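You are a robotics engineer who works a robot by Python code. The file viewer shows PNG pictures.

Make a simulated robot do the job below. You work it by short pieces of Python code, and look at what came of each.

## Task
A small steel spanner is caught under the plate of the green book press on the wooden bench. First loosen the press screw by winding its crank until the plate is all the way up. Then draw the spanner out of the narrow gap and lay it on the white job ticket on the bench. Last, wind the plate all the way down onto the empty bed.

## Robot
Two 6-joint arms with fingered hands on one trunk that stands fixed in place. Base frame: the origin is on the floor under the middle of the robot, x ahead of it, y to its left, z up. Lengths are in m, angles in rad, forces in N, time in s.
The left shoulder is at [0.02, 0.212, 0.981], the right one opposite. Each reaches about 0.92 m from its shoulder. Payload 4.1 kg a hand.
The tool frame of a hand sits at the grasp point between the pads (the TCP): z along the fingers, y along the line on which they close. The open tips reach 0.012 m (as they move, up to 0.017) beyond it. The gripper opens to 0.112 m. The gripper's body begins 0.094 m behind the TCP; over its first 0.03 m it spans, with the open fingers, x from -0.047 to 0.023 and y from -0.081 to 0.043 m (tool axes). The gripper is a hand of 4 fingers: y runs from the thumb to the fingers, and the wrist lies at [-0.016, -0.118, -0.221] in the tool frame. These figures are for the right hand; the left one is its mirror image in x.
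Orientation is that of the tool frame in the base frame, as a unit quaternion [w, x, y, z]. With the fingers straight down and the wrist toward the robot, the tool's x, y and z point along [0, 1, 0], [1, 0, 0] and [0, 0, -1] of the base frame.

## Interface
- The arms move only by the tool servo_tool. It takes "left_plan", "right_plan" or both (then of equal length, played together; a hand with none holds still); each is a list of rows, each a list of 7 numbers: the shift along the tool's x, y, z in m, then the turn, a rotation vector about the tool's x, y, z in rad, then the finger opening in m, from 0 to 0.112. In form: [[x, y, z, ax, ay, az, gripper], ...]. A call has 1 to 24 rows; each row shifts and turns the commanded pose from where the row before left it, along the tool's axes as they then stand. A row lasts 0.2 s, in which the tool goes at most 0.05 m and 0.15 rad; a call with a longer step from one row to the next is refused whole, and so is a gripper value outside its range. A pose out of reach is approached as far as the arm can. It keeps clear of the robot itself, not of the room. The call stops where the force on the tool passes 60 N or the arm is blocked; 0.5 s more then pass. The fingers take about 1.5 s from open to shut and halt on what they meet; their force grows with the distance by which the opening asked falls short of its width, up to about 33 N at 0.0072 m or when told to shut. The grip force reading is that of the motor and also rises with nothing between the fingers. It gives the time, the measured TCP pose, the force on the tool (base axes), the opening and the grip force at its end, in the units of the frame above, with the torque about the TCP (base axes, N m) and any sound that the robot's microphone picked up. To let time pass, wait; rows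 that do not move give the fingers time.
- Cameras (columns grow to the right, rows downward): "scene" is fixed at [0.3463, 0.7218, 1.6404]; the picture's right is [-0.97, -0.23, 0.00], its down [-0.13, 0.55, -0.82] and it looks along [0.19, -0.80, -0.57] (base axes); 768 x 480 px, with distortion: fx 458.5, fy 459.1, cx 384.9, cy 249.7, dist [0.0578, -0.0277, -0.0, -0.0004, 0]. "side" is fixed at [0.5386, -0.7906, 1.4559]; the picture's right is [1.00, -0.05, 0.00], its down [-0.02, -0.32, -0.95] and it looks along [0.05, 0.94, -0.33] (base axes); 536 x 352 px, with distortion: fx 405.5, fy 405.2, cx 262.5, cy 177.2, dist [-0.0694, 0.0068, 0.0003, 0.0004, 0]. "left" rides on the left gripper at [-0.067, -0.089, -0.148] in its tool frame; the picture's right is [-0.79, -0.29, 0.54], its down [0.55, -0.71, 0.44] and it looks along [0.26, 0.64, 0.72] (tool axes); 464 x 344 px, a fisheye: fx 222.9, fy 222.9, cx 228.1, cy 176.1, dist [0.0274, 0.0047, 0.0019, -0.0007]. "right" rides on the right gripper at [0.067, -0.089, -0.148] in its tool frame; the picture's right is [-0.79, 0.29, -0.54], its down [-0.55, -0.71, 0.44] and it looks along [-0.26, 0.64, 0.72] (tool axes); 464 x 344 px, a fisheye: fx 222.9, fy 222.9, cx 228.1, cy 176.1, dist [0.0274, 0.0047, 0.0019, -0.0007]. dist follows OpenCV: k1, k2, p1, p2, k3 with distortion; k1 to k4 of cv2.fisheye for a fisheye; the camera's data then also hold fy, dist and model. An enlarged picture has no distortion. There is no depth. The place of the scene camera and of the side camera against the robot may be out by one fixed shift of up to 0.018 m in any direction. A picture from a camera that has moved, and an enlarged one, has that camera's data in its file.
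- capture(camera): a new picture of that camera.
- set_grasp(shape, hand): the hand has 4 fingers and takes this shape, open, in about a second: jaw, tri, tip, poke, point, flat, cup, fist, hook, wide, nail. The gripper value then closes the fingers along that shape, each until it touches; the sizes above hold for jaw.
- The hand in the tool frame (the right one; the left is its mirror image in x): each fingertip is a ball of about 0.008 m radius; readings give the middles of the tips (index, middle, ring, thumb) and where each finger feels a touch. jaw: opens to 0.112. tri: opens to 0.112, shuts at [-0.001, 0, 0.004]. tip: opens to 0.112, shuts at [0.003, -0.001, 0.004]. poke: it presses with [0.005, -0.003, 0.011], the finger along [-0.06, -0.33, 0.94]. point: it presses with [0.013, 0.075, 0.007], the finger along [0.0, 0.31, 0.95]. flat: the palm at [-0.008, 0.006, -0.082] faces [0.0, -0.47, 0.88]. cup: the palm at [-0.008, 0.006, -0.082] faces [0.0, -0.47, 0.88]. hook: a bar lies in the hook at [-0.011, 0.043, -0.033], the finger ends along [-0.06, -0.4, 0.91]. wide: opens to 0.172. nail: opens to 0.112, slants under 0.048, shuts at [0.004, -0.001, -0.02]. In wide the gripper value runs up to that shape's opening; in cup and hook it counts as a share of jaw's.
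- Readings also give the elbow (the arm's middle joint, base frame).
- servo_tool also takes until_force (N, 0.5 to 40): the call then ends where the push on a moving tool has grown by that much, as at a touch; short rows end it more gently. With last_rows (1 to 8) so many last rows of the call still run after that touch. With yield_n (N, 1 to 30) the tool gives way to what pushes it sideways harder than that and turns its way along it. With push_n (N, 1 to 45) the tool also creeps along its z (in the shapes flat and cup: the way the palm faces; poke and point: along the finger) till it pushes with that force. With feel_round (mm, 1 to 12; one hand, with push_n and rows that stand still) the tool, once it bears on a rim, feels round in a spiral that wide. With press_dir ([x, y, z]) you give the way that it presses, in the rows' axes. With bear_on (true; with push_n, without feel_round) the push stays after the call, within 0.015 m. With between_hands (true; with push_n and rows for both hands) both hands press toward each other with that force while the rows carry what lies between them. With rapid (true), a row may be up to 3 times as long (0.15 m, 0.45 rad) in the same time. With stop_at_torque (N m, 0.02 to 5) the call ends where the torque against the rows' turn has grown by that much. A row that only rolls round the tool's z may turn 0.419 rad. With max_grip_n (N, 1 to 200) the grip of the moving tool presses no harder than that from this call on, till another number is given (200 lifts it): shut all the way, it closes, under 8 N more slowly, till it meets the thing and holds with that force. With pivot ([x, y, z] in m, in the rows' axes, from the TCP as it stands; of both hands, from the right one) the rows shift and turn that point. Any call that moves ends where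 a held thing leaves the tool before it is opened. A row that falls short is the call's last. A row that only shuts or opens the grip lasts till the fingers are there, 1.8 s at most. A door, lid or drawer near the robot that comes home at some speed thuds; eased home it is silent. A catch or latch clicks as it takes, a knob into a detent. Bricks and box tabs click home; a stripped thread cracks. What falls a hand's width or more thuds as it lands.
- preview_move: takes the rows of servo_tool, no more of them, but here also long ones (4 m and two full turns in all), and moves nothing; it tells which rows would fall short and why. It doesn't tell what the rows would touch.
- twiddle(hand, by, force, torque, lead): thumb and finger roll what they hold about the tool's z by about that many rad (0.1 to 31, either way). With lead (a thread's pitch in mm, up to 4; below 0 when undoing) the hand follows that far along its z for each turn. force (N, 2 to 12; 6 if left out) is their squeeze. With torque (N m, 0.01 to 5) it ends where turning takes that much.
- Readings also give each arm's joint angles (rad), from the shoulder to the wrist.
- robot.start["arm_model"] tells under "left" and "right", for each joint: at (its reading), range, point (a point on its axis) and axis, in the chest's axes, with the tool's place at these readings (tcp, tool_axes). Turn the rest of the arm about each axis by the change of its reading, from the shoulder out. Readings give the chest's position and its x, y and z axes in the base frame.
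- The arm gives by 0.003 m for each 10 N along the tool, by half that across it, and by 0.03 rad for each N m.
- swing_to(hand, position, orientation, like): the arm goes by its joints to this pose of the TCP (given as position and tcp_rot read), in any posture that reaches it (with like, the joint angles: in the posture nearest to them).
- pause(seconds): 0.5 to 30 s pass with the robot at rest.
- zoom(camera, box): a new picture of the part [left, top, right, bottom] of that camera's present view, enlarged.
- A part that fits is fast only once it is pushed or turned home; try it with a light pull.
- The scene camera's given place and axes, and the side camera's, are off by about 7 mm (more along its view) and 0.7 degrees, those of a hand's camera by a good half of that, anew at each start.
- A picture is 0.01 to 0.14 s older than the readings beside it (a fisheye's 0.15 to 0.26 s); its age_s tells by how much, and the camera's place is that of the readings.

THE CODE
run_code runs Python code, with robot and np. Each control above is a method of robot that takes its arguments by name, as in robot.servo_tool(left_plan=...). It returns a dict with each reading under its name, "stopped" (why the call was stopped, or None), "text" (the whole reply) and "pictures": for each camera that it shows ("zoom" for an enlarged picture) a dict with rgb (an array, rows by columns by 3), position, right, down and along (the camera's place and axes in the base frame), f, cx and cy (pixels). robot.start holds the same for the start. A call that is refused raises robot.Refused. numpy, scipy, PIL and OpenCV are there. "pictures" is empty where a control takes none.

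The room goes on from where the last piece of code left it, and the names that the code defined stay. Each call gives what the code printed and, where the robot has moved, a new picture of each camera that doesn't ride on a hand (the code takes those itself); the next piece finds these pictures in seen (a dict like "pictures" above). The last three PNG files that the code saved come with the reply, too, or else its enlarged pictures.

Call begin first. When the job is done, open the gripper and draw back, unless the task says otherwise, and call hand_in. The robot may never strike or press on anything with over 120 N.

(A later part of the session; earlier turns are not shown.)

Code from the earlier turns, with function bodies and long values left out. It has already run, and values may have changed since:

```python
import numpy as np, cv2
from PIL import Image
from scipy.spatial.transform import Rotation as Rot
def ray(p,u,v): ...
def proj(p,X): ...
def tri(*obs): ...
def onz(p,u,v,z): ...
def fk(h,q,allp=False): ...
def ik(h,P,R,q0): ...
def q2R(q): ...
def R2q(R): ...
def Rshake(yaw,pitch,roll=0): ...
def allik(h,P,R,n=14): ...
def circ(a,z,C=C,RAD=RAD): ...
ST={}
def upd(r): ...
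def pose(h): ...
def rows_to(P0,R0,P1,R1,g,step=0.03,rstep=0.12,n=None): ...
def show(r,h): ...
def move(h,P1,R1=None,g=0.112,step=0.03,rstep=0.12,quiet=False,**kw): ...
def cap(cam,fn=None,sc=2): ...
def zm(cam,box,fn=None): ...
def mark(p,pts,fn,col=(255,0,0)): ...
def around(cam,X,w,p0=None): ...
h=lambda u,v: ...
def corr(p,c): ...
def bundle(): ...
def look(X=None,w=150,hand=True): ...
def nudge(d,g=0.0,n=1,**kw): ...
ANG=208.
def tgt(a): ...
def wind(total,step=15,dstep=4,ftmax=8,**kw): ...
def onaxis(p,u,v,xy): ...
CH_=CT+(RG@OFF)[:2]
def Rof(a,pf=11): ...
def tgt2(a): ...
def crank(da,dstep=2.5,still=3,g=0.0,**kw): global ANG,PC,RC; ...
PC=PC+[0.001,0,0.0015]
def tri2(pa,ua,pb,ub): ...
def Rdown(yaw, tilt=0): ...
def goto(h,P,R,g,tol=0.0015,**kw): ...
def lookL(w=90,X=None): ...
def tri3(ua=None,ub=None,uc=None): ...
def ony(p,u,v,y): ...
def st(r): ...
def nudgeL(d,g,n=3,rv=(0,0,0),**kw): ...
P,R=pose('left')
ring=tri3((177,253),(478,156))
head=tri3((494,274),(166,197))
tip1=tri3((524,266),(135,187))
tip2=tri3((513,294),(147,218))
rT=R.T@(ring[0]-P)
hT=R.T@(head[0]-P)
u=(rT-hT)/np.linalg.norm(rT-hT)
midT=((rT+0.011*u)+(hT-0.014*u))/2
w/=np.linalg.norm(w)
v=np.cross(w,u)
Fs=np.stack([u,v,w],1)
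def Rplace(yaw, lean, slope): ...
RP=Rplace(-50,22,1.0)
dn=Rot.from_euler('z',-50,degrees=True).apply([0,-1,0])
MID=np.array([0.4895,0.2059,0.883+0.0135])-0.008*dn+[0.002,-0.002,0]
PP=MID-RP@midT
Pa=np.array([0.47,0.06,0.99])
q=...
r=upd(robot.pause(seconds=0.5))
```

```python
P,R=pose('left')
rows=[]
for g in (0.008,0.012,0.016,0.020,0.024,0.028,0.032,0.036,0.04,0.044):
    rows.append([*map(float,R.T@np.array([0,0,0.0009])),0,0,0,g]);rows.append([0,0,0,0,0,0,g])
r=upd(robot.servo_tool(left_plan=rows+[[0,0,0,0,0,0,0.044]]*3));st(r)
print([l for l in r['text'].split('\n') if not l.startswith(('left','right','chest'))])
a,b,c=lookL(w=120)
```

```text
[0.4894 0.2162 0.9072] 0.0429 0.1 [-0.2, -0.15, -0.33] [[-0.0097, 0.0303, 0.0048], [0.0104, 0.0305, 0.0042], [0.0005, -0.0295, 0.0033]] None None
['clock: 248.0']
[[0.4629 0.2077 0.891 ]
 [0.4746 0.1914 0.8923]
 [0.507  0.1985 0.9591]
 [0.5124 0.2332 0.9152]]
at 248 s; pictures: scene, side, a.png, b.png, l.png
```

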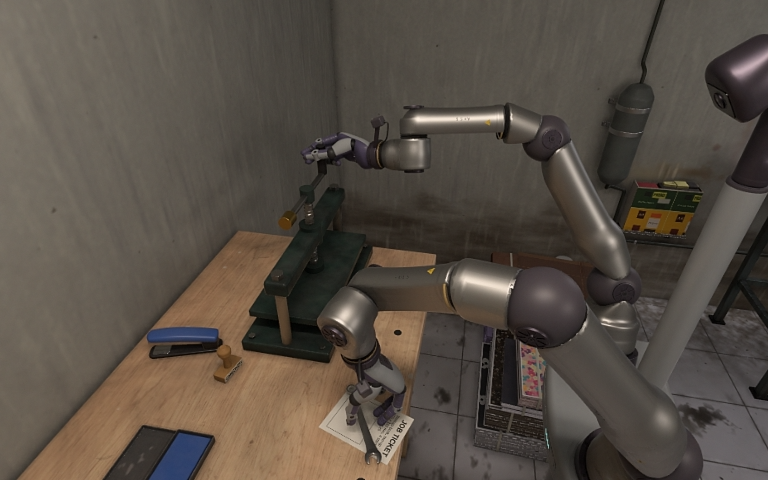

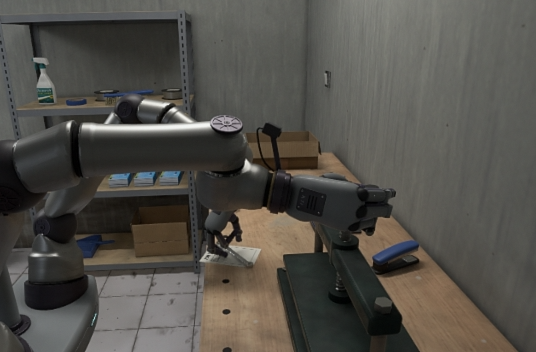

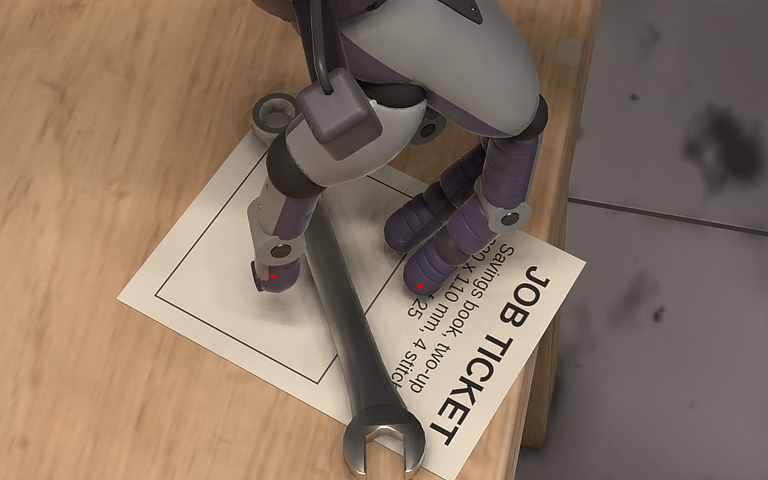

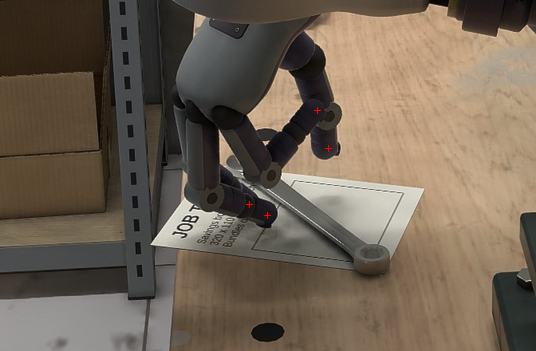

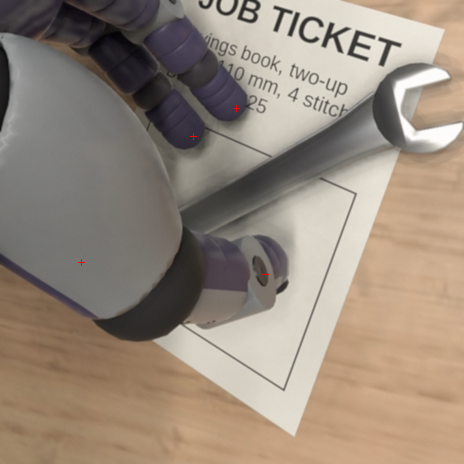

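```python
P,R=pose('left')
r=move('left',P+[0,0,0.08],R,g=0.044,step=0.012)
r=move('left',[0.42,0.26,1.10],Rdown(10,0),g=0.06,step=0.025,rstep=0.1)
r=move('left',[0.30,0.36,1.18],Rdown(70,0),g=0.112,step=0.025,rstep=0.1)
T3=zm('scene',[300,378,440,478],'a.png');T4=zm('side',[185,225,280,285],'b.png')
print(ST['right_position'],ST['right_ft_force'],ST['right_finger_gap'])
```

```text
t 249.8 stop None P [0.4886, 0.2161, 0.9874] F [0.8, 0.0, 0.4] M [-0.02, 0.0, 0.0] gap 0.0431 gf 0.0
t 252.7 stop None P [0.4207, 0.2588, 1.1] F [0.1, 0.2, -0.2] M [0.02, 0.0, 0.0] gap 0.0592 gf 0.1
t 255.4 stop None P [0.2985, 0.3606, 1.1811] F [0.0, -0.5, 0.0] M [0.02, -0.02, -0.03] gap 0.1068 gf 0.1
[0.7461, -0.2098, 1.218] [-0.8, 1.0, -0.1] 0.0
at 255 s; pictures: scene, side, a.png, b.png
```

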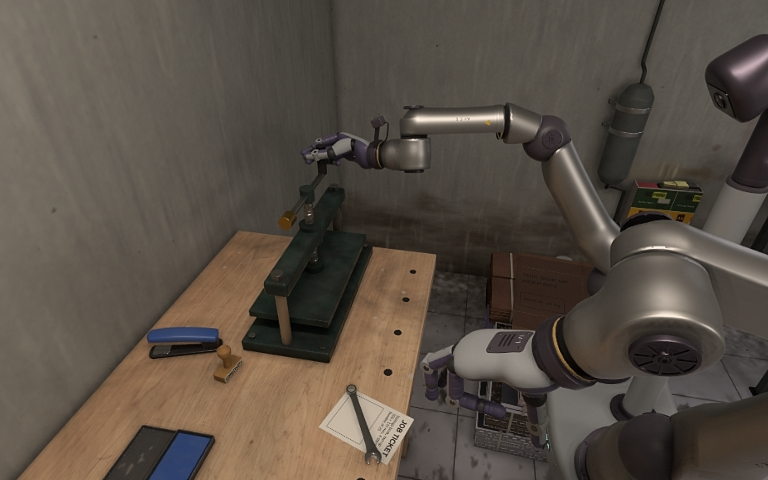

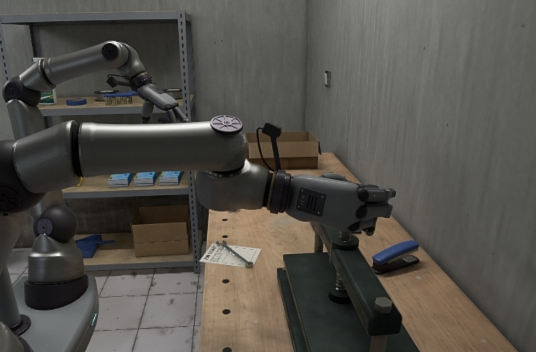

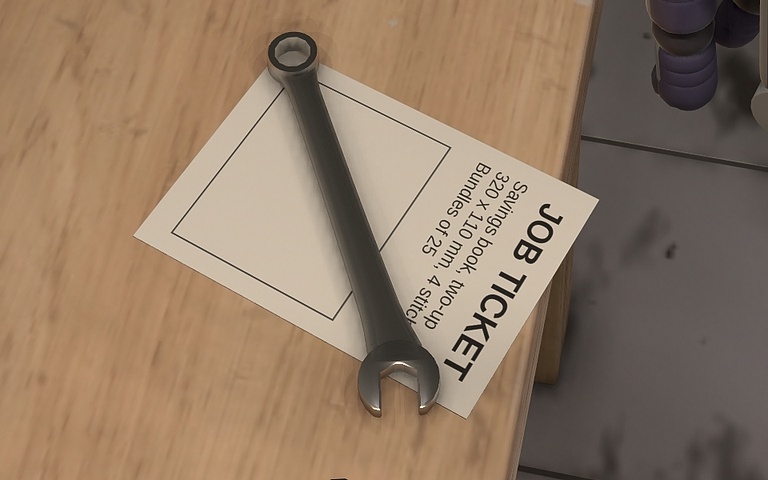

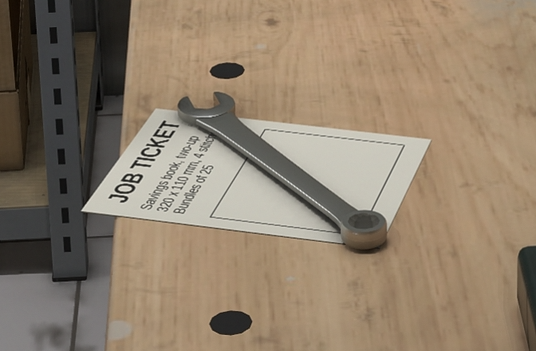

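```python
r=wind(-(ANG-910),step=30,dstep=2.5,until_force=10)
_=look(w=190)
```

```text
a 1323 e [ 0.9  0.4 -0.7] eR [ 0.1 -0.6  0.3] Fr -4.4 Ft 1.1 Fz 0.5 t [None, [-12, 9, -22], None, [1, -6, -28]] q4 1.435  
a 1293 e [ 1.8  0.1 -0.5] eR [ 0.2 -0.3  0.6] Fr -4.0 Ft 1.1 Fz 0.0 t [None, [-12, 12, -22], None, [2, -6, -28]] q4 1.581  
a 1263 e [ 2.  -0.7  0.5] eR [ 0.2 -0.3  0.6] Fr -3.5 Ft 0.6 Fz 0.0 t [None, [-12, 12, -22], [-29, 11, -35], [2, -5, -28]] q4 1.606  
a 1233 e [ 0.  -1.2 -0.6] eR [-0.1 -0.1  0.5] Fr -3.2 Ft 1.0 Fz 0.2 t [None, [-12, 12, -22], [-30, 12, -35], [1, -4, -28]] q4 1.497  
a 1203 e [-1.1 -0.6  0.5] eR [-0.1 -0.2  0.3] Fr 0.5 Ft 0.5 Fz 0.2 t [None, [-12, 11, -23], [-29, 10, -36], [0, -7, -29]] q4 1.285  
a 1173 e [-0.6  0.2  1.4] eR [-0.1 -0.5  0.2] Fr 1.9 Ft 1.5 Fz -0.3 t [None, [-12, 10, -23], [-28, 8, -36], [1, -7, -28]] q4 1.018  
a 1143 e [0.7 2.2 1.5] eR [ 0.  -0.2 -0.1] Fr 4.9 Ft 1.6 Fz 0.2 t [None, [-12, 9, -22], [-30, 10, -36], [1, -6, -28]] q4 0.735  
a 1113 e [ 1.4  1.9 -0.1] eR [ 0.2 -0.5  0.4] Fr 7.1 Ft 1.6 Fz 1.0 t [None, [-12, 10, -20], None, [1, -6, -26]] q4 0.522  
a 1083 e [-0.1  1.1 -0.8] eR [ 0.1 -0.5  0.3] Fr 7.6 Ft 1.6 Fz 0.1 t [[8, 14, -28], [-12, 10, -20], None, [1, -5, -26]] q4 0.48  
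a 1053 e [ 0.9 -0.1 -0. ] eR [ 0.2 -0.2 -0. ] Fr 2.8 Ft 1.5 Fz 0.2 t [None, [-12, 10, -21], [-29, 9, -37], [1, -6, -27]] q4 0.658  
a 1023 e [ 0.3  0.3 -0.1] eR [ 0.  -0.1  0.6] Fr 1.1 Ft 0.4 Fz 0.0 t [None, [-12, 11, -21], [-30, 9, -36], [1, -6, -27]] q4 0.922  
a 993 e [-0.  -0.2  0.6] eR [0.2 0.1 0.1] Fr -2.5 Ft 0.8 Fz 0.5 t [None, [-12, 9, -22], [-29, 9, -36], [1, -7, -28]] q4 1.201  
a 963 e [ 2.   0.8 -0.3] eR [-0.  -0.3  0.6] Fr -4.1 Ft 1.5 Fz 0.3 t [None, [-12, 10, -22], [-29, 9, -36], [1, -7, -28]] q4 1.449  
a 933 e [ 2.2 -0.4 -0.3] eR [ 0.3 -0.1  0.5] Fr -7.8 Ft 1.3 Fz -0.0 t [None, [-12, 11, -21], None, [1, -6, -28]] q4 1.602  
a 910 e [ 2.  -2.6  0.9] eR [ 0.2 -0.2  0.5] Fr -7.1 Ft 1.1 Fz 0.4 t [None, [-13, 12, -22], None, [0, -6, -29]] q4 1.632
at 304 s; pictures: scene, side, a.png, b.png, r.png
```

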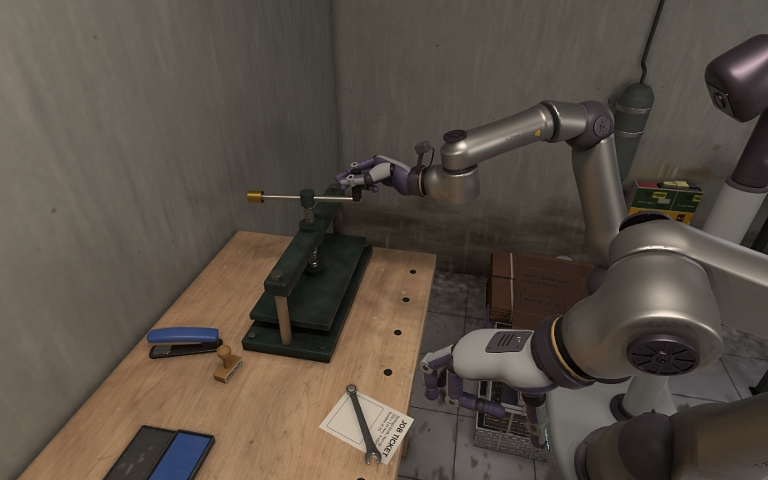

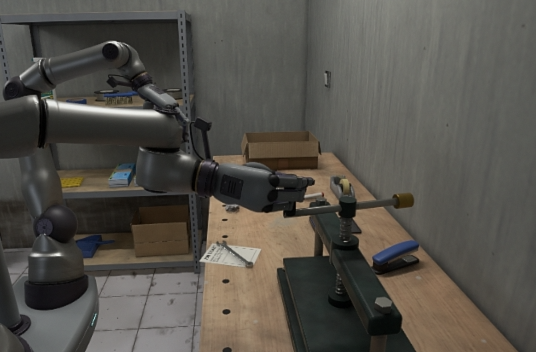

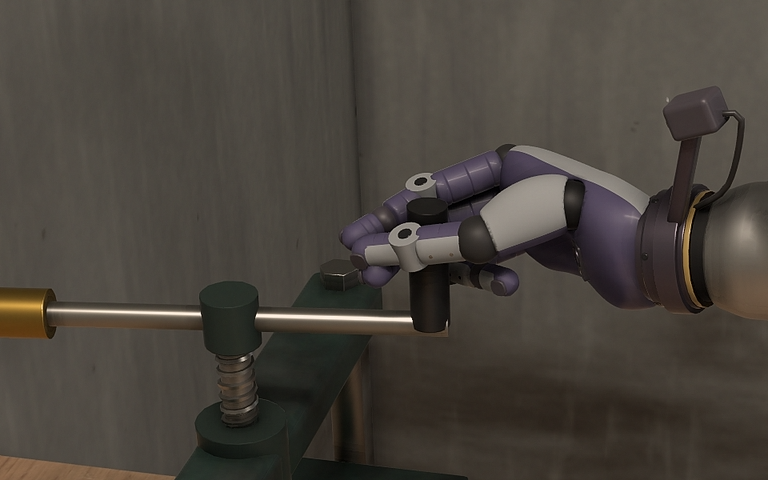

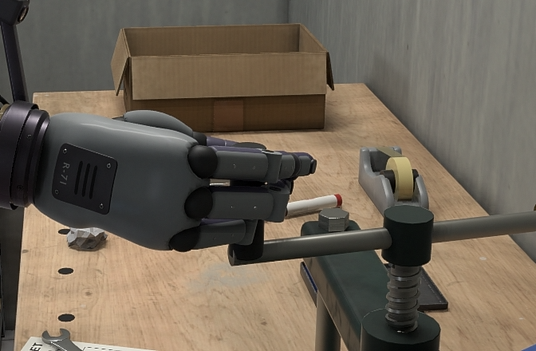

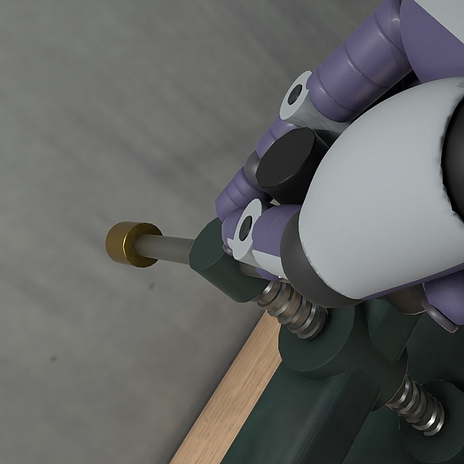

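```python
CH_=CH_+[0.0012,0.0004]
r=wind(-(ANG-190),step=45,dstep=2.5,until_force=12)
_=look(w=190)
```

```text
a 865 e [ 0.7 -1.8 -1.2] eR [0.1 0.1 0.2] Fr -1.1 Ft 1.6 Fz 0.1 t [None, [-13, 10, -20], [-29, 9, -36], [1, -5, -27]] q4 1.457  
a 820 e [-1.2 -0.9  2.8] eR [-0.1 -0.1  0.3] Fr -1.1 Ft 1.2 Fz 0.0 t [None, [-12, 12, -23], [-29, 7, -36], [1, -7, -30]] q4 1.096  
a 775 e [-1.   1.4  2. ] eR [-0.1  0.   0.2] Fr 3.8 Ft 1.5 Fz 0.9 t [None, [-12, 9, -22], [-28, 8, -37], [1, -7, -28]] q4 0.682  
a 730 e [ 0.9 -0.4  0.8] eR [ 0.1 -0.4  0.4] Fr 6.9 Ft 2.0 Fz 0.4 t [[8, 12, -29], [-12, 11, -22], [-29, 10, -34], [1, -6, -28]] q4 0.489  
a 685 e [ 1.7 -1.   1.4] eR [-0.4 -0.3  0.1] Fr 0.9 Ft 1.0 Fz -0.1 t [None, [-12, 10, -21], [-29, 7, -37], [0, -6, -27]] q4 0.735  
a 640 e [ 0.6 -0.4 -0.2] eR [ 0.1 -0.3  0.2] Fr 0.4 Ft 1.2 Fz 1.8 t [None, [-12, 12, -23], [-29, 10, -35], [1, -8, -29]] q4 1.159  
a 595 e [ 0.6 -0.1 -1.1] eR [-0.1  0.   0.4] Fr -1.2 Ft 1.5 Fz 0.2 t [None, [-12, 9, -21], [-29, 8, -36], [1, -6, -28]] q4 1.522  
a 550 e [ 1.7 -0.8 -1.4] eR [-0.  -0.2  0.6] Fr -5.1 Ft 1.5 Fz 0.1 t [[7, 15, -32], [-13, 12, -22], [-28, 8, -36], [1, -6, -30]] q4 1.655  
a 505 e [ 0.9 -0.3 -1.6] eR [-0.2  0.1  0.4] Fr -1.5 Ft 1.4 Fz 0.2 t [[8, 14, -29], [-12, 10, -20], [-28, 9, -36], [0, -5, -27]] q4 1.477  
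a 460 e [-2.3 -0.6 -1.7] eR [-0.1  0.1  0.2] Fr -0.8 Ft 1.6 Fz 0.3 t [None, [-12, 12, -23], [-29, 8, -37], [1, -6, -31]] q4 1.119  
a 415 e [-2.1  1.2  1. ] eR [-0.1 -0.2  0.1] Fr 2.8 Ft 0.8 Fz 0.4 t [None, [-11, 9, -22], [-29, 8, -37], [1, -5, -26]] q4 0.719  
a 370 e [1.8 0.6 0.7] eR [-0.1 -0.1 -0.1] Fr 2.4 Ft 2.0 Fz 0.1 t [None, [-12, 10, -22], [-29, 10, -36], [1, -8, -28]] q4 0.506  
a 325 e [-0.3 -0.2 -0.9] eR [-0.3 -0.1  0.2] Fr 2.0 Ft 1.0 Fz 0.2 t [None, [-12, 10, -21], [-29, 8, -37], [1, -6, -26]] q4 0.763  
a 280 e [ 1.2  0.9 -0.4] eR [-0.2 -0.   0.5] Fr 0.2 Ft 1.8 Fz 2.1 t [None, [-12, 12, -23], [-29, 11, -35], [1, -6, -29]] q4 1.178  
a 235 e [ 1.8 -0.1 -1.5] eR [-0.3 -0.1  0.3] Fr 0.4 Ft 1.8 Fz -0.2 t [None, [-12, 10, -20], [-28, 9, -36], [2, -5, -27]] q4 1.548  
a 190 e [ 1.2 -0.4 -1. ] eR [-0.1 -0.2  0.4] Fr 0.2 Ft 1.9 Fz 0.3 t [None, [-12, 12, -22], [-30, 6, -37], [1, -7, -29]] q4 1.674
at 375 s; pictures: scene, side, a.png, b.png, r.png
```

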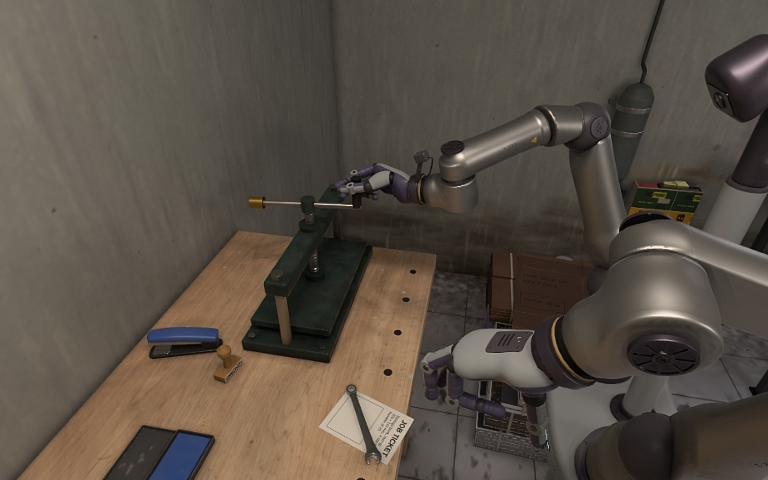

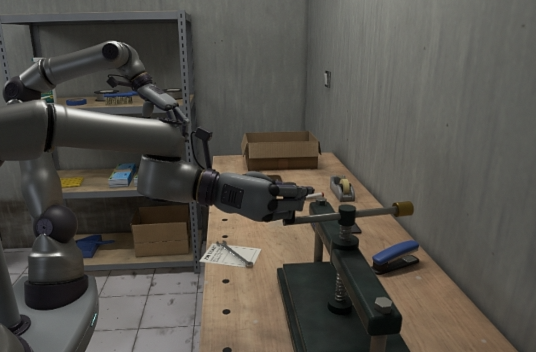

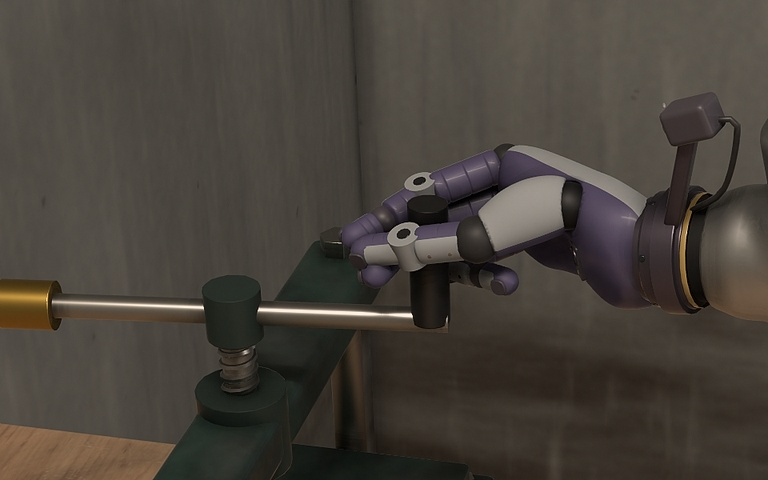

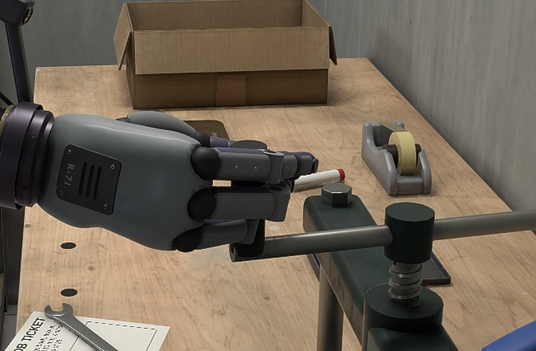

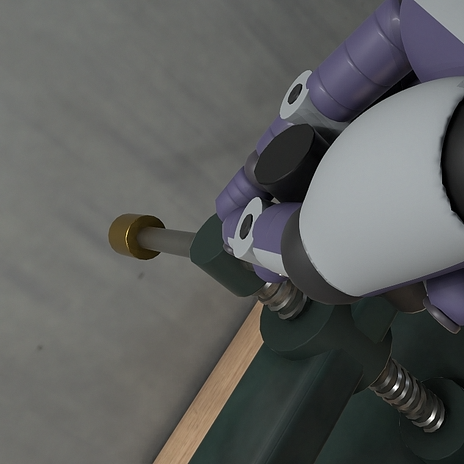

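```python
PC=PC+[0,0,-0.0015]
G0=zm('scene',[235,300,355,375])
r=wind(-600,step=30,dstep=2.5,until_force=10)
G1=zm('scene',[235,300,355,375])
Image.fromarray(np.hstack([G0['rgb'],G1['rgb']])).save('g.png')
a=around('scene',pose('right')[0],190);Image.fromarray(a['rgb']).save('a.png')
```

```text
a 160 e [ 1.   0.7 -0.5] eR [-0.2 -0.2  0.4] Fr 0.0 Ft 1.6 Fz 0.2 t [None, [-12, 12, -23], [-29, 7, -37], [0, -8, -31]] q4 1.583  
a 130 e [ 0.6 -0.2  0.3] eR [ 0.1 -0.2  0.4] Fr -1.8 Ft 1.6 Fz -0.2 t [None, [-12, 11, -23], [-29, 8, -37], [0, -7, -30]] q4 1.389  
a 100 e [0.9 0.2 1.8] eR [-0.  -0.   0.1] Fr -2.8 Ft 1.6 Fz 0.1 t [None, [-11, 12, -23], [-29, 11, -36], [1, -7, -30]] q4 1.129  
a 70 e [-0.4  0.6  1. ] eR [-0.2  0.2 -0.2] Fr 1.1 Ft 2.3 Fz 0.6 t [None, [-12, 11, -23], [-29, 11, -36], [0, -8, -30]] q4 0.855  
a 40 e [0.8 0.6 0.4] eR [-0.1 -0.1 -0.1] Fr 0.4 Ft 1.8 Fz 0.1 t [None, [-12, 11, -23], [-28, 9, -36], [1, -8, -29]] q4 0.625  
a 10 e [1.  0.8 1.1] eR [-0.  -0.3  0.1] Fr -0.2 Ft 1.5 Fz -0.1 t [None, [-12, 10, -23], [-29, 10, -36], [1, -7, -28]] q4 0.538  
a -20 e [1.4 0.8 1.3] eR [-0.1  0.1  0.1] Fr 2.0 Ft 1.9 Fz 0.8 t [None, [-12, 11, -22], [-30, 11, -35], [1, -6, -29]] q4 0.656  
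a -50 e [1.7 1.5 0.4] eR [-0.1  0.1  0.2] Fr 1.4 Ft 1.3 Fz 1.4 t [None, [-12, 11, -22], [-29, 11, -35], [1, -6, -29]] q4 0.902  
a -80 e [ 2.3  1.2 -0.1] eR [-0.2 -0.4  0.2] Fr 0.1 Ft 0.6 Fz 0.3 t [None, [-12, 12, -22], [-29, 9, -36], [1, -8, -29]] q4 1.194  
a -110 e [2.4 0.4 0.5] eR [-0.   0.   0.2] Fr -1.9 Ft 1.4 Fz 1.1 t [None, [-11, 12, -23], [-28, 7, -37], [1, -7, -30]] q4 1.456  
a -140 e [ 1.7 -0.8  0.1] eR [ 0.1 -0.   0.3] Fr 2.3 Ft 1.6 Fz -0.1 t [None, [-12, 12, -23], [-29, 7, -36], [1, -7, -29]] q4 1.634  
a -170 e [ 2.  -1.2 -0.3] eR [-0.  -0.   0.2] Fr 2.6 Ft 1.5 Fz 0.6 t [None, [-12, 12, -23], [-29, 8, -37], [1, -7, -30]] q4 1.682  
a -200 e [ 0.4 -0.3  1.3] eR [ 0.1 -0.   0.3] Fr 0.4 Ft 1.9 Fz -0.4 t [None, [-12, 12, -23], [-29, 7, -37], [1, -7, -31]] q4 1.599  
a -230 e [1.1 1.1 2.1] eR [-0.1  0.1  0.4] Fr -1.7 Ft 1.3 Fz 0.0 t [None, [-12, 12, -24], [-29, 7, -37], [1, -8, -30]] q4 1.407  
a -260 e [ 0.1 -0.3  0.6] eR [-0.2  0.4 -0.3] Fr -0.2 Ft 1.7 Fz 0.7 t [None, [-12, 11, -23], [-29, 9, -36], [1, -6, -30]] q4 1.141  
a -290 e [0.4 1.3 0.6] eR [-0.1 -0.2 -0.2] Fr 1.5 Ft 2.0 Fz -0.0 t [None, [-12, 11, -23], [-29, 10, -36], [1, -7, -28]] q4 0.88  
a -320 e [-0.8  1.7  1. ] eR [-0.1  0.   0. ] Fr -1.5 Ft 1.5 Fz 0.9 t [None, [-12, 11, -22], [-29, 10, -36], [0, -7, -29]] q4 0.653  
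a -350 e [1.2 0.5 1.4] eR [-0.3  0.2 -0.4] Fr -4.5 Ft 2.3 Fz 0.1 t [None, [-12, 10, -22], [-29, 9, -36], [0, -7, -28]] q4 0.546  
a -380 e [2.6 2.8 1.4] eR [-0.2  0.1  0.1] Fr -1.1 Ft 2.3 Fz 0.1 t [None, [-12, 11, -23], [-29, 10, -36], [1, -6, -29]] q4 0.674  
a -410 e [2.3 1.4 1. ] eR [-0.2 -0.1  0.2] Fr 1.1 Ft 1.5 Fz 2.8 t [None, [-12, 12, -23], [-29, 11, -35], [1, -6, -29]] q4 0.922
at 440 s; pictures: scene, side, g.png, a.png
```

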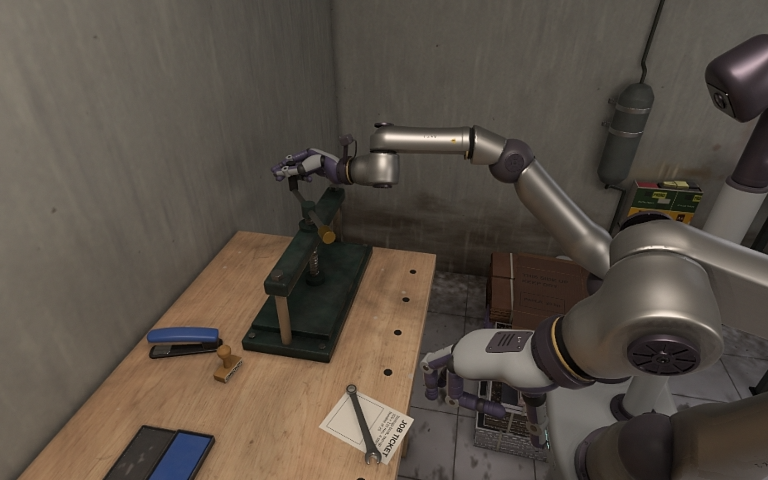

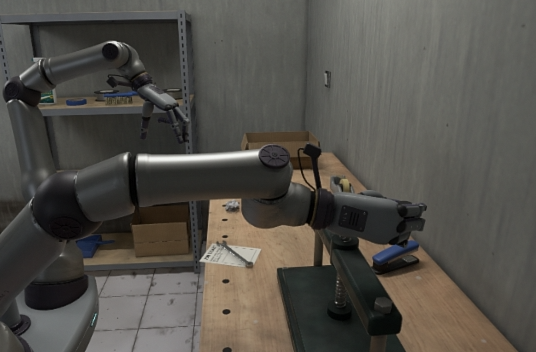

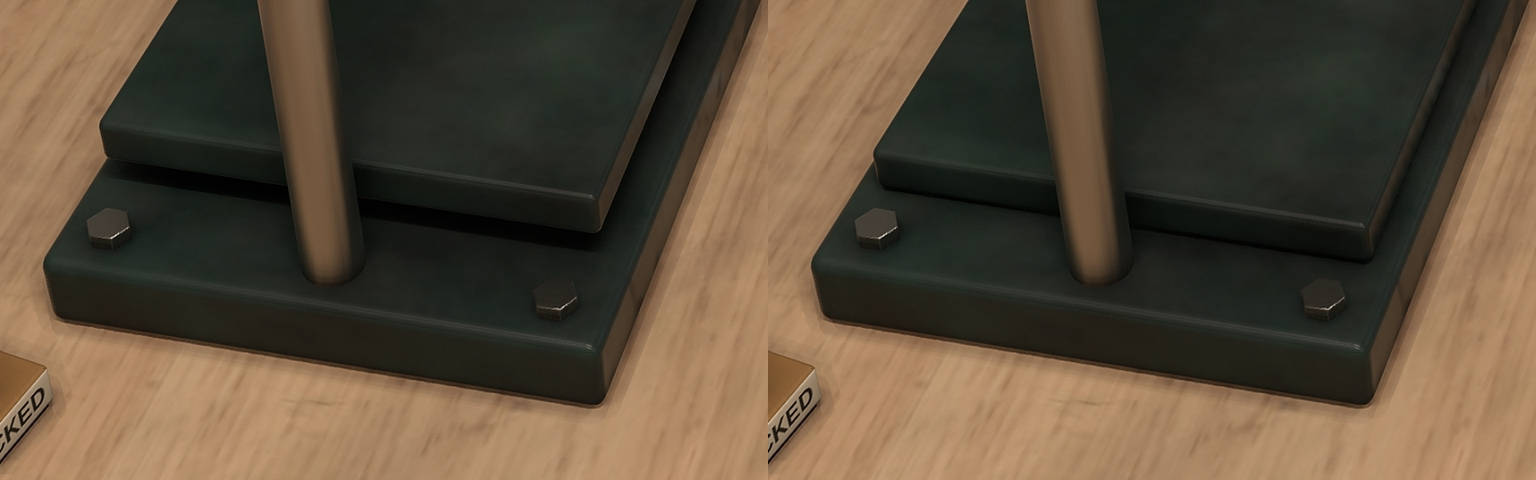

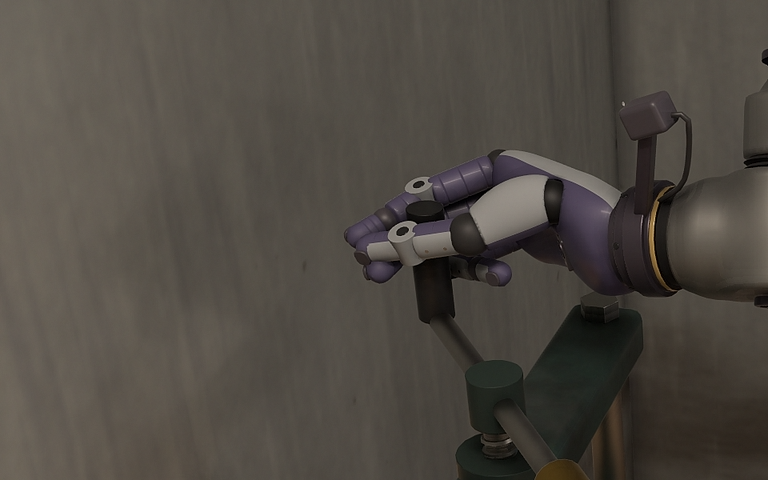

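```python
r=wind(-300,step=20,dstep=2.0,until_force=9)
G2=zm('scene',[235,300,355,375])
Image.fromarray(np.hstack([G1['rgb'],G2['rgb']])).save('g.png')
a=around('scene',pose('right')[0],190);Image.fromarray(a['rgb']).save('a.png')
```

```text
a -430 e [1.3 1.  0.7] eR [-0.  -0.2  0.5] Fr 1.9 Ft 1.3 Fz 2.6 t [None, [-12, 11, -21], [-29, 7, -37], [2, -6, -28]] q4 1.117  
a -447 e [-0.1  0.3  0.6] eR [-0.3  0.2  0.3] Fr 2.8 Ft 9.8 Fz -0.5 t [None, [-12, 11, -22], [-29, 10, -36], [0, -5, -29]] q4 1.292 stopped in row 12 (right hand): the force on the tool changed by as much as was asked; the commanded pose now lies on the row's line, as far along as the tool got ["stopped in row 12 (right hand): the force on the tool changed by as much as was asked; the commanded pose now lies on the row's line, as far along as the tool got"]
HALT
at 445 s; pictures: scene, side, g.png, a.png
```

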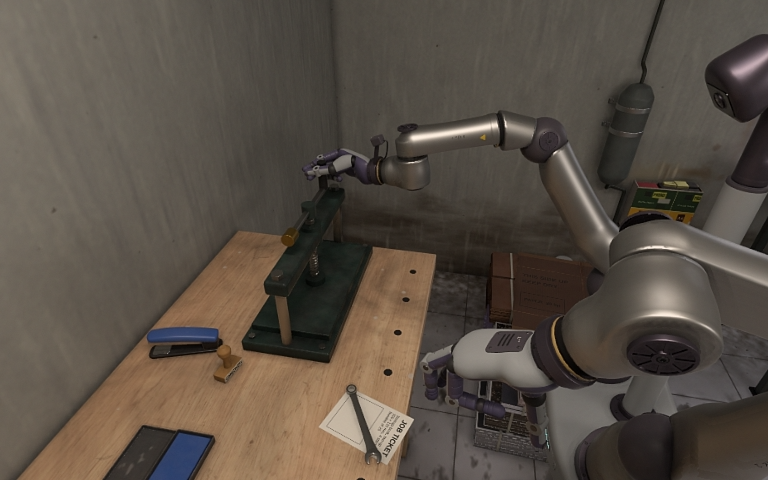

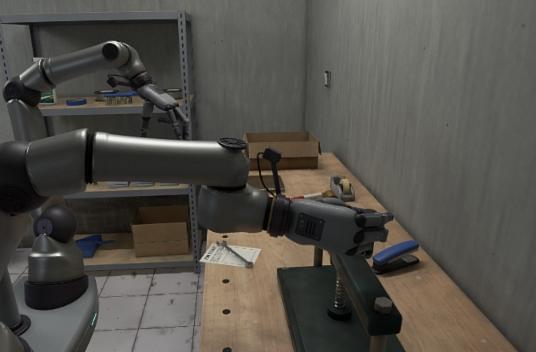

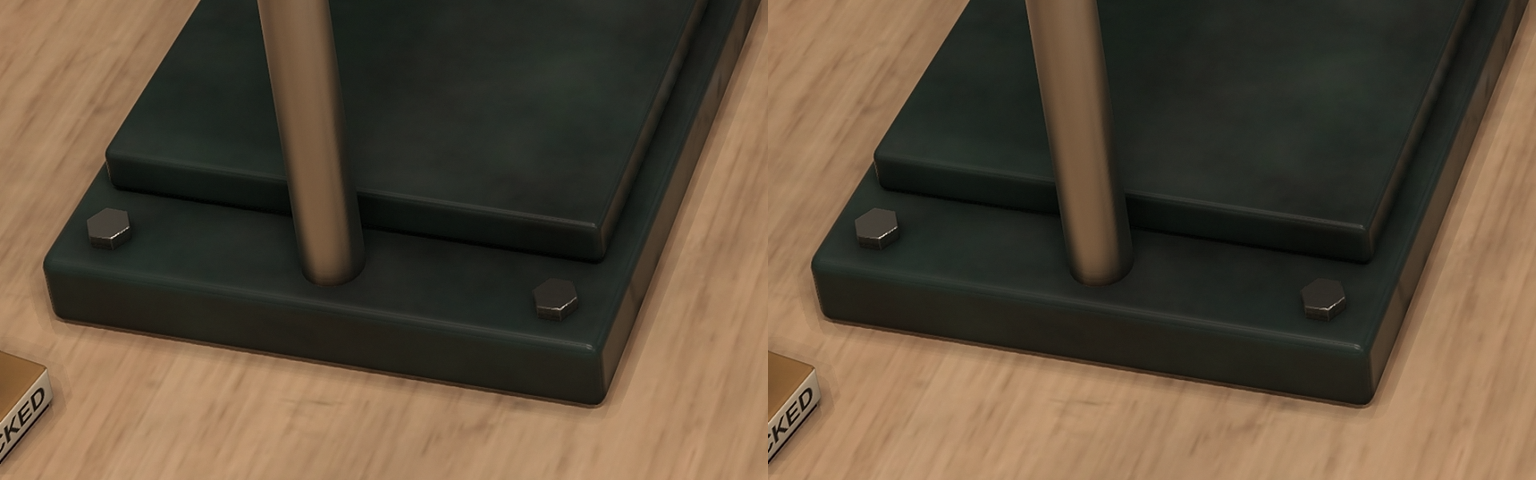

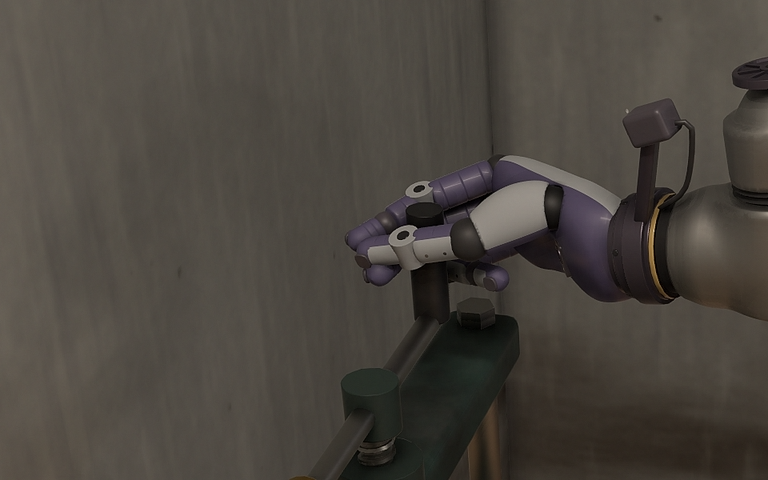

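```python
hb0=zm('scene',[268,170,348,240])
r,fr,ft,fz=crank(-1.0,dstep=0.5)
hb1=zm('scene',[268,170,348,240])
for i in range(4):
    r,fr,ft,fz=crank(1.0,dstep=0.5)
    if ft<4:break
P,R=pose('right');f2=R[:,2]*[1,1,0];f2/=np.linalg.norm(f2)
r=upd(robot.servo_tool(right_plan=[[0,0,0,0,0,0,0.012]]*2+[[*map(float,R.T@(-0.002*f2)),0,0,0,g] for g in (0.02,0.028,0.036,0.044,0.052)]+[[0,0,0,0,0,0,0.052]]*3));show(r,'right');print(r.get('right_touch'))
hb2=zm('scene',[268,170,348,240])
Image.fromarray(np.hstack([hb0['rgb'][:,100:650],hb1['rgb'][:,100:650],hb2['rgb'][:,100:650]])).save('g.png')
_=zm('right',[140,130,300,290],'r.png')
```

```text
a -448 e [1.5 0.5 0.9] eR [-0.1 -0.2  0.2] Fr 3.0 Ft 8.5 Fz 2.0 t [[8, 14, -28], [-12, 12, -21], [-29, 11, -36], [1, -5, -27]] q4 1.299  
a -447 e [0.  0.1 0.7] eR [ 0.  -0.1 -0. ] Fr 1.5 Ft 2.7 Fz 1.1 t [None, [-12, 12, -22], [-29, 10, -35], [2, -6, -28]] q4 1.295  
t 451.1 stop None P [0.7366, -0.215, 1.1772] F [-0.8, -0.5, -0.3] M [-0.03, 0.03, -0.02] gap 0.0482 gf 0.1
None
at 451 s; pictures: scene, side, g.png, r.png
```

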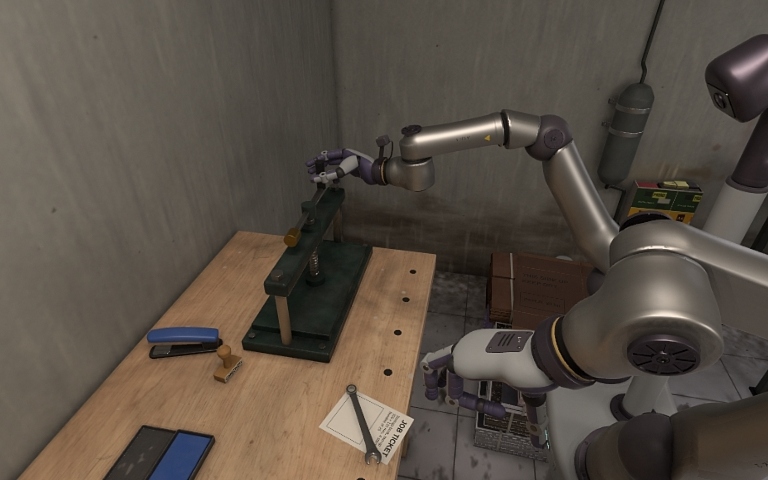

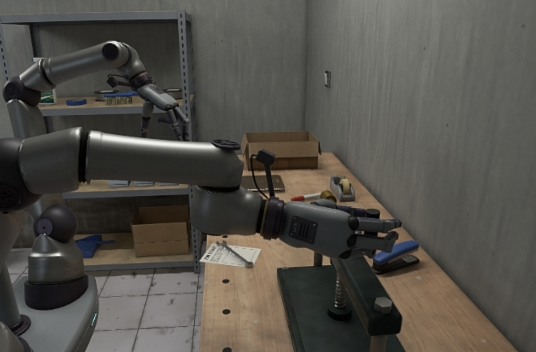

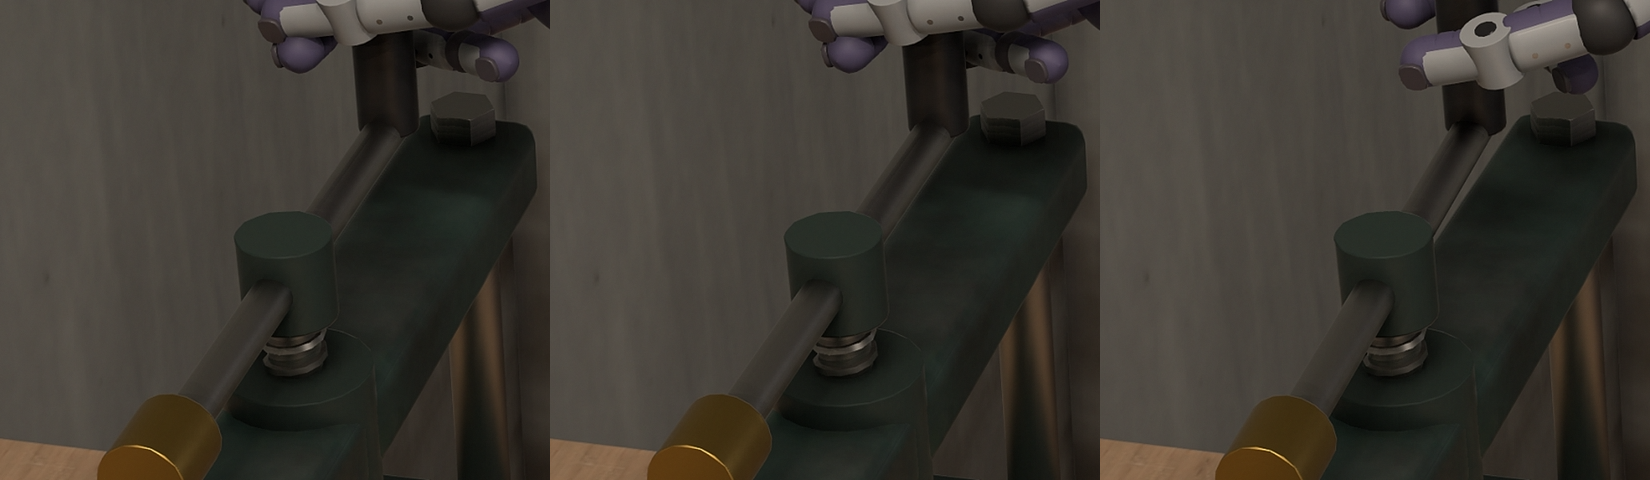

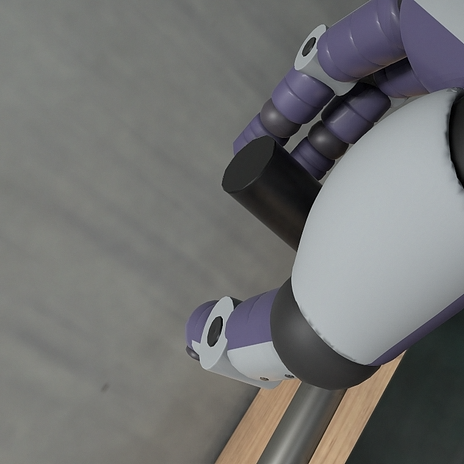

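```python
P,R=pose('right')
d=-0.02*R[:,1]*0.6+np.array([-0.012,0,0]);d[2]=0
r=upd(robot.servo_tool(right_plan=[[*map(float,R.T@d/16),0,0,0,0.052]]*16,until_force=4));show(r,'right');print(r.get('right_touch'))
hb3=zm('scene',[268,170,348,240])
Image.fromarray(np.hstack([hb1['rgb'][:,100:650],hb3['rgb'][:,100:650]])).save('g.png')
_=zm('right',[140,130,300,290],'r.png')
```

```text
t 454.8 stop None P [0.7191, -0.2054, 1.1777] F [1.5, -3.3, 0.4] M [0.04, 0.01, 0.02] gap 0.0528 gf 0.0
[[0.0101, 0.0324, -0.0117], [-0.0121, 0.0311, -0.0017], None, None]
at 455 s; pictures: scene, side, g.png, r.png
```

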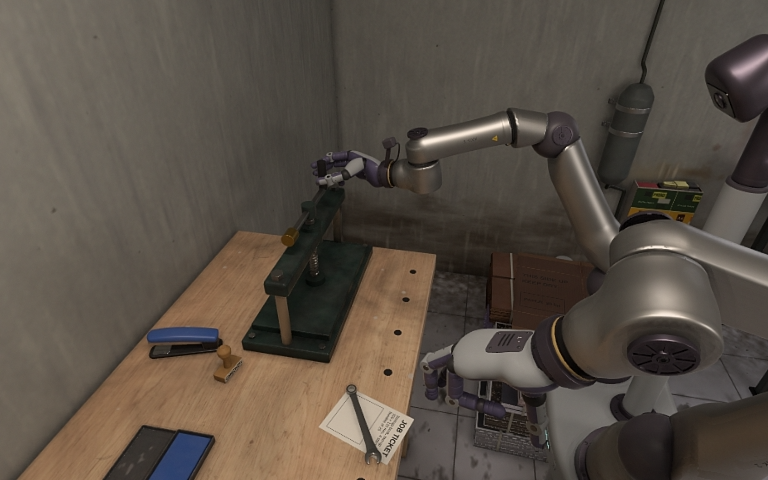

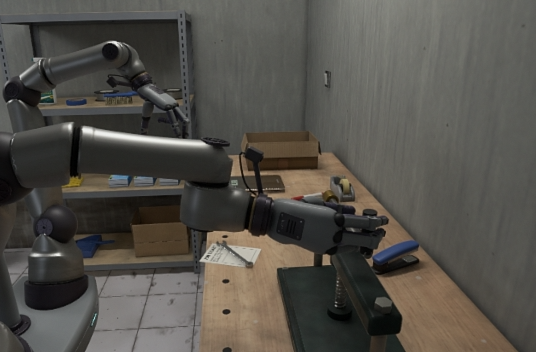

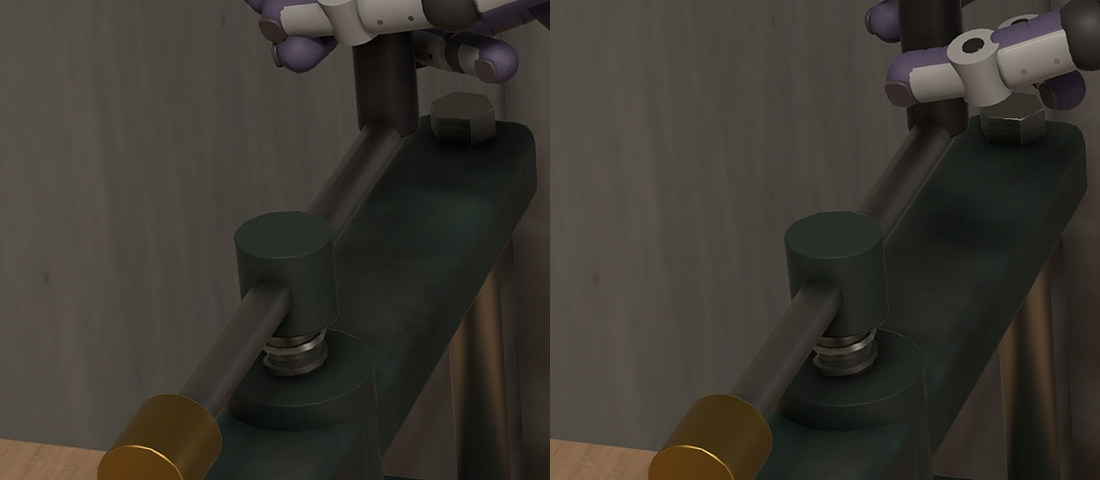

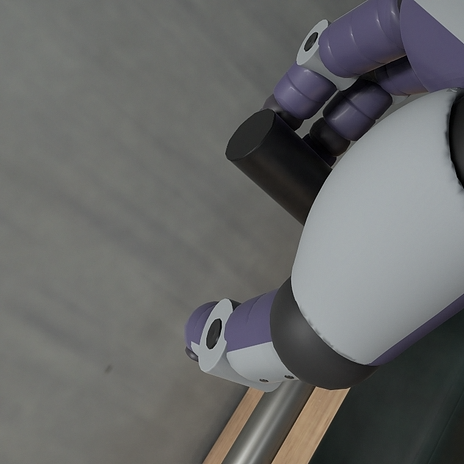

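```python
P,R=pose('right')
r=upd(robot.servo_tool(right_plan=[[0,0.003,-0.0005,0,0,0,0.052]]*6));show(r,'right');print(r.get('right_touch'))
r=upd(robot.servo_tool(right_plan=[[0,0,-0.008,0,0,0,0.052]]*8));show(r,'right');print(r.get('right_touch'))
P,R=pose('right')
r=move('right',[0.50,-0.28,1.27],R,g=0.052,step=0.025)
r=upd(robot.servo_tool(right_plan=[[0,0,0,0,0,0,0.112]]*2));show(r,'right')
r=upd(robot.pause(seconds=2))
hb4=zm('scene',[268,170,348,240])
Image.fromarray(np.hstack([hb1['rgb'][:,100:650],hb4['rgb'][:,100:650]])).save('g.png')
F1=zm('scene',[130,180,450,478],'a.png');F2=zm('side',[190,165,440,350],'b.png')
```

```text
t 456.5 stop None P [0.7249, -0.2231, 1.1779] F [0.1, 0.2, -0.5] M [0.03, -0.02, 0.0] gap 0.0515 gf 0.0
None
t 458.4 stop None P [0.6713, -0.2508, 1.191] F [0.2, 0.5, 0.8] M [0.04, -0.03, -0.01] gap 0.0515 gf 0.1
None
t 460.5 stop None P [0.4991, -0.28, 1.2712] F [0.3, 0.5, 0.0] M [-0.03, -0.01, 0.01] gap 0.0515 gf 0.1
t 465.8 stop None P [0.4994, -0.2801, 1.271] F [0.6, 0.0, 0.5] M [0.04, -0.04, 0.0] gap 0.1052 gf 0.0
at 468 s; pictures: scene, side, g.png, a.png, b.png
```

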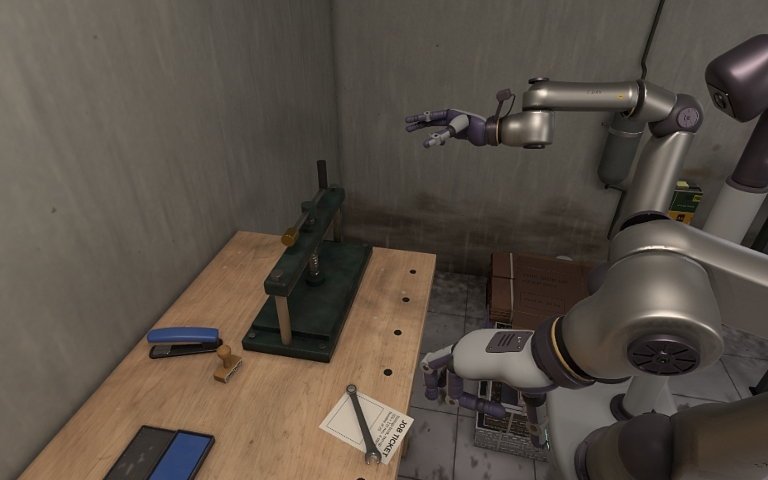

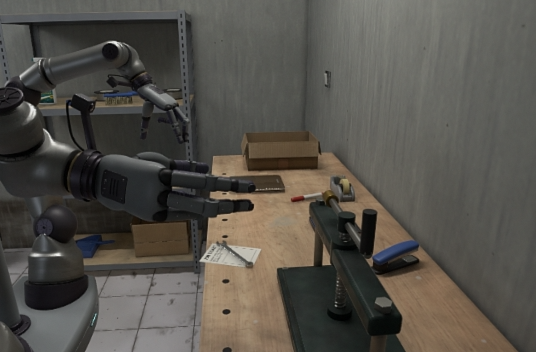

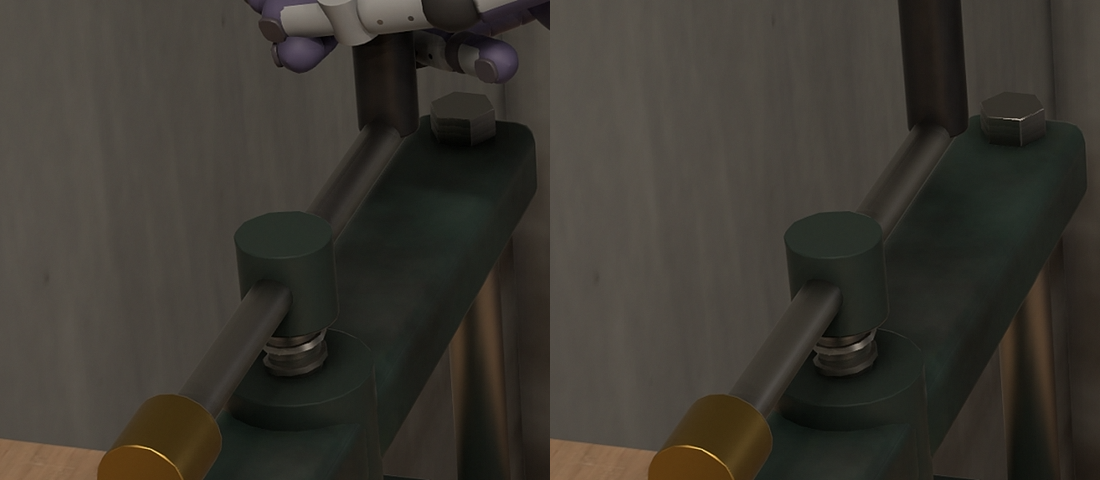

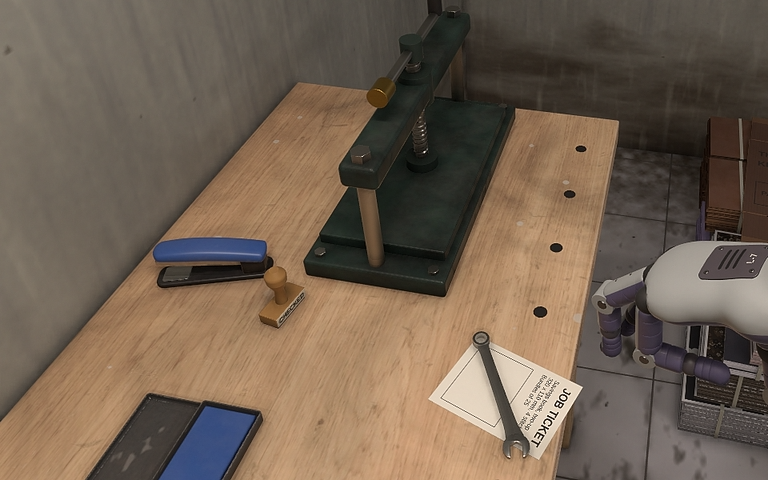

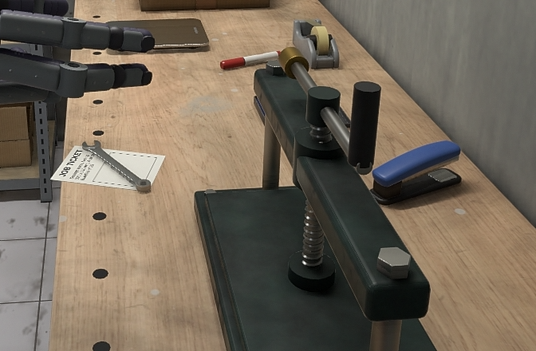

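Request:
hand_in()

```text
Handed in.
```

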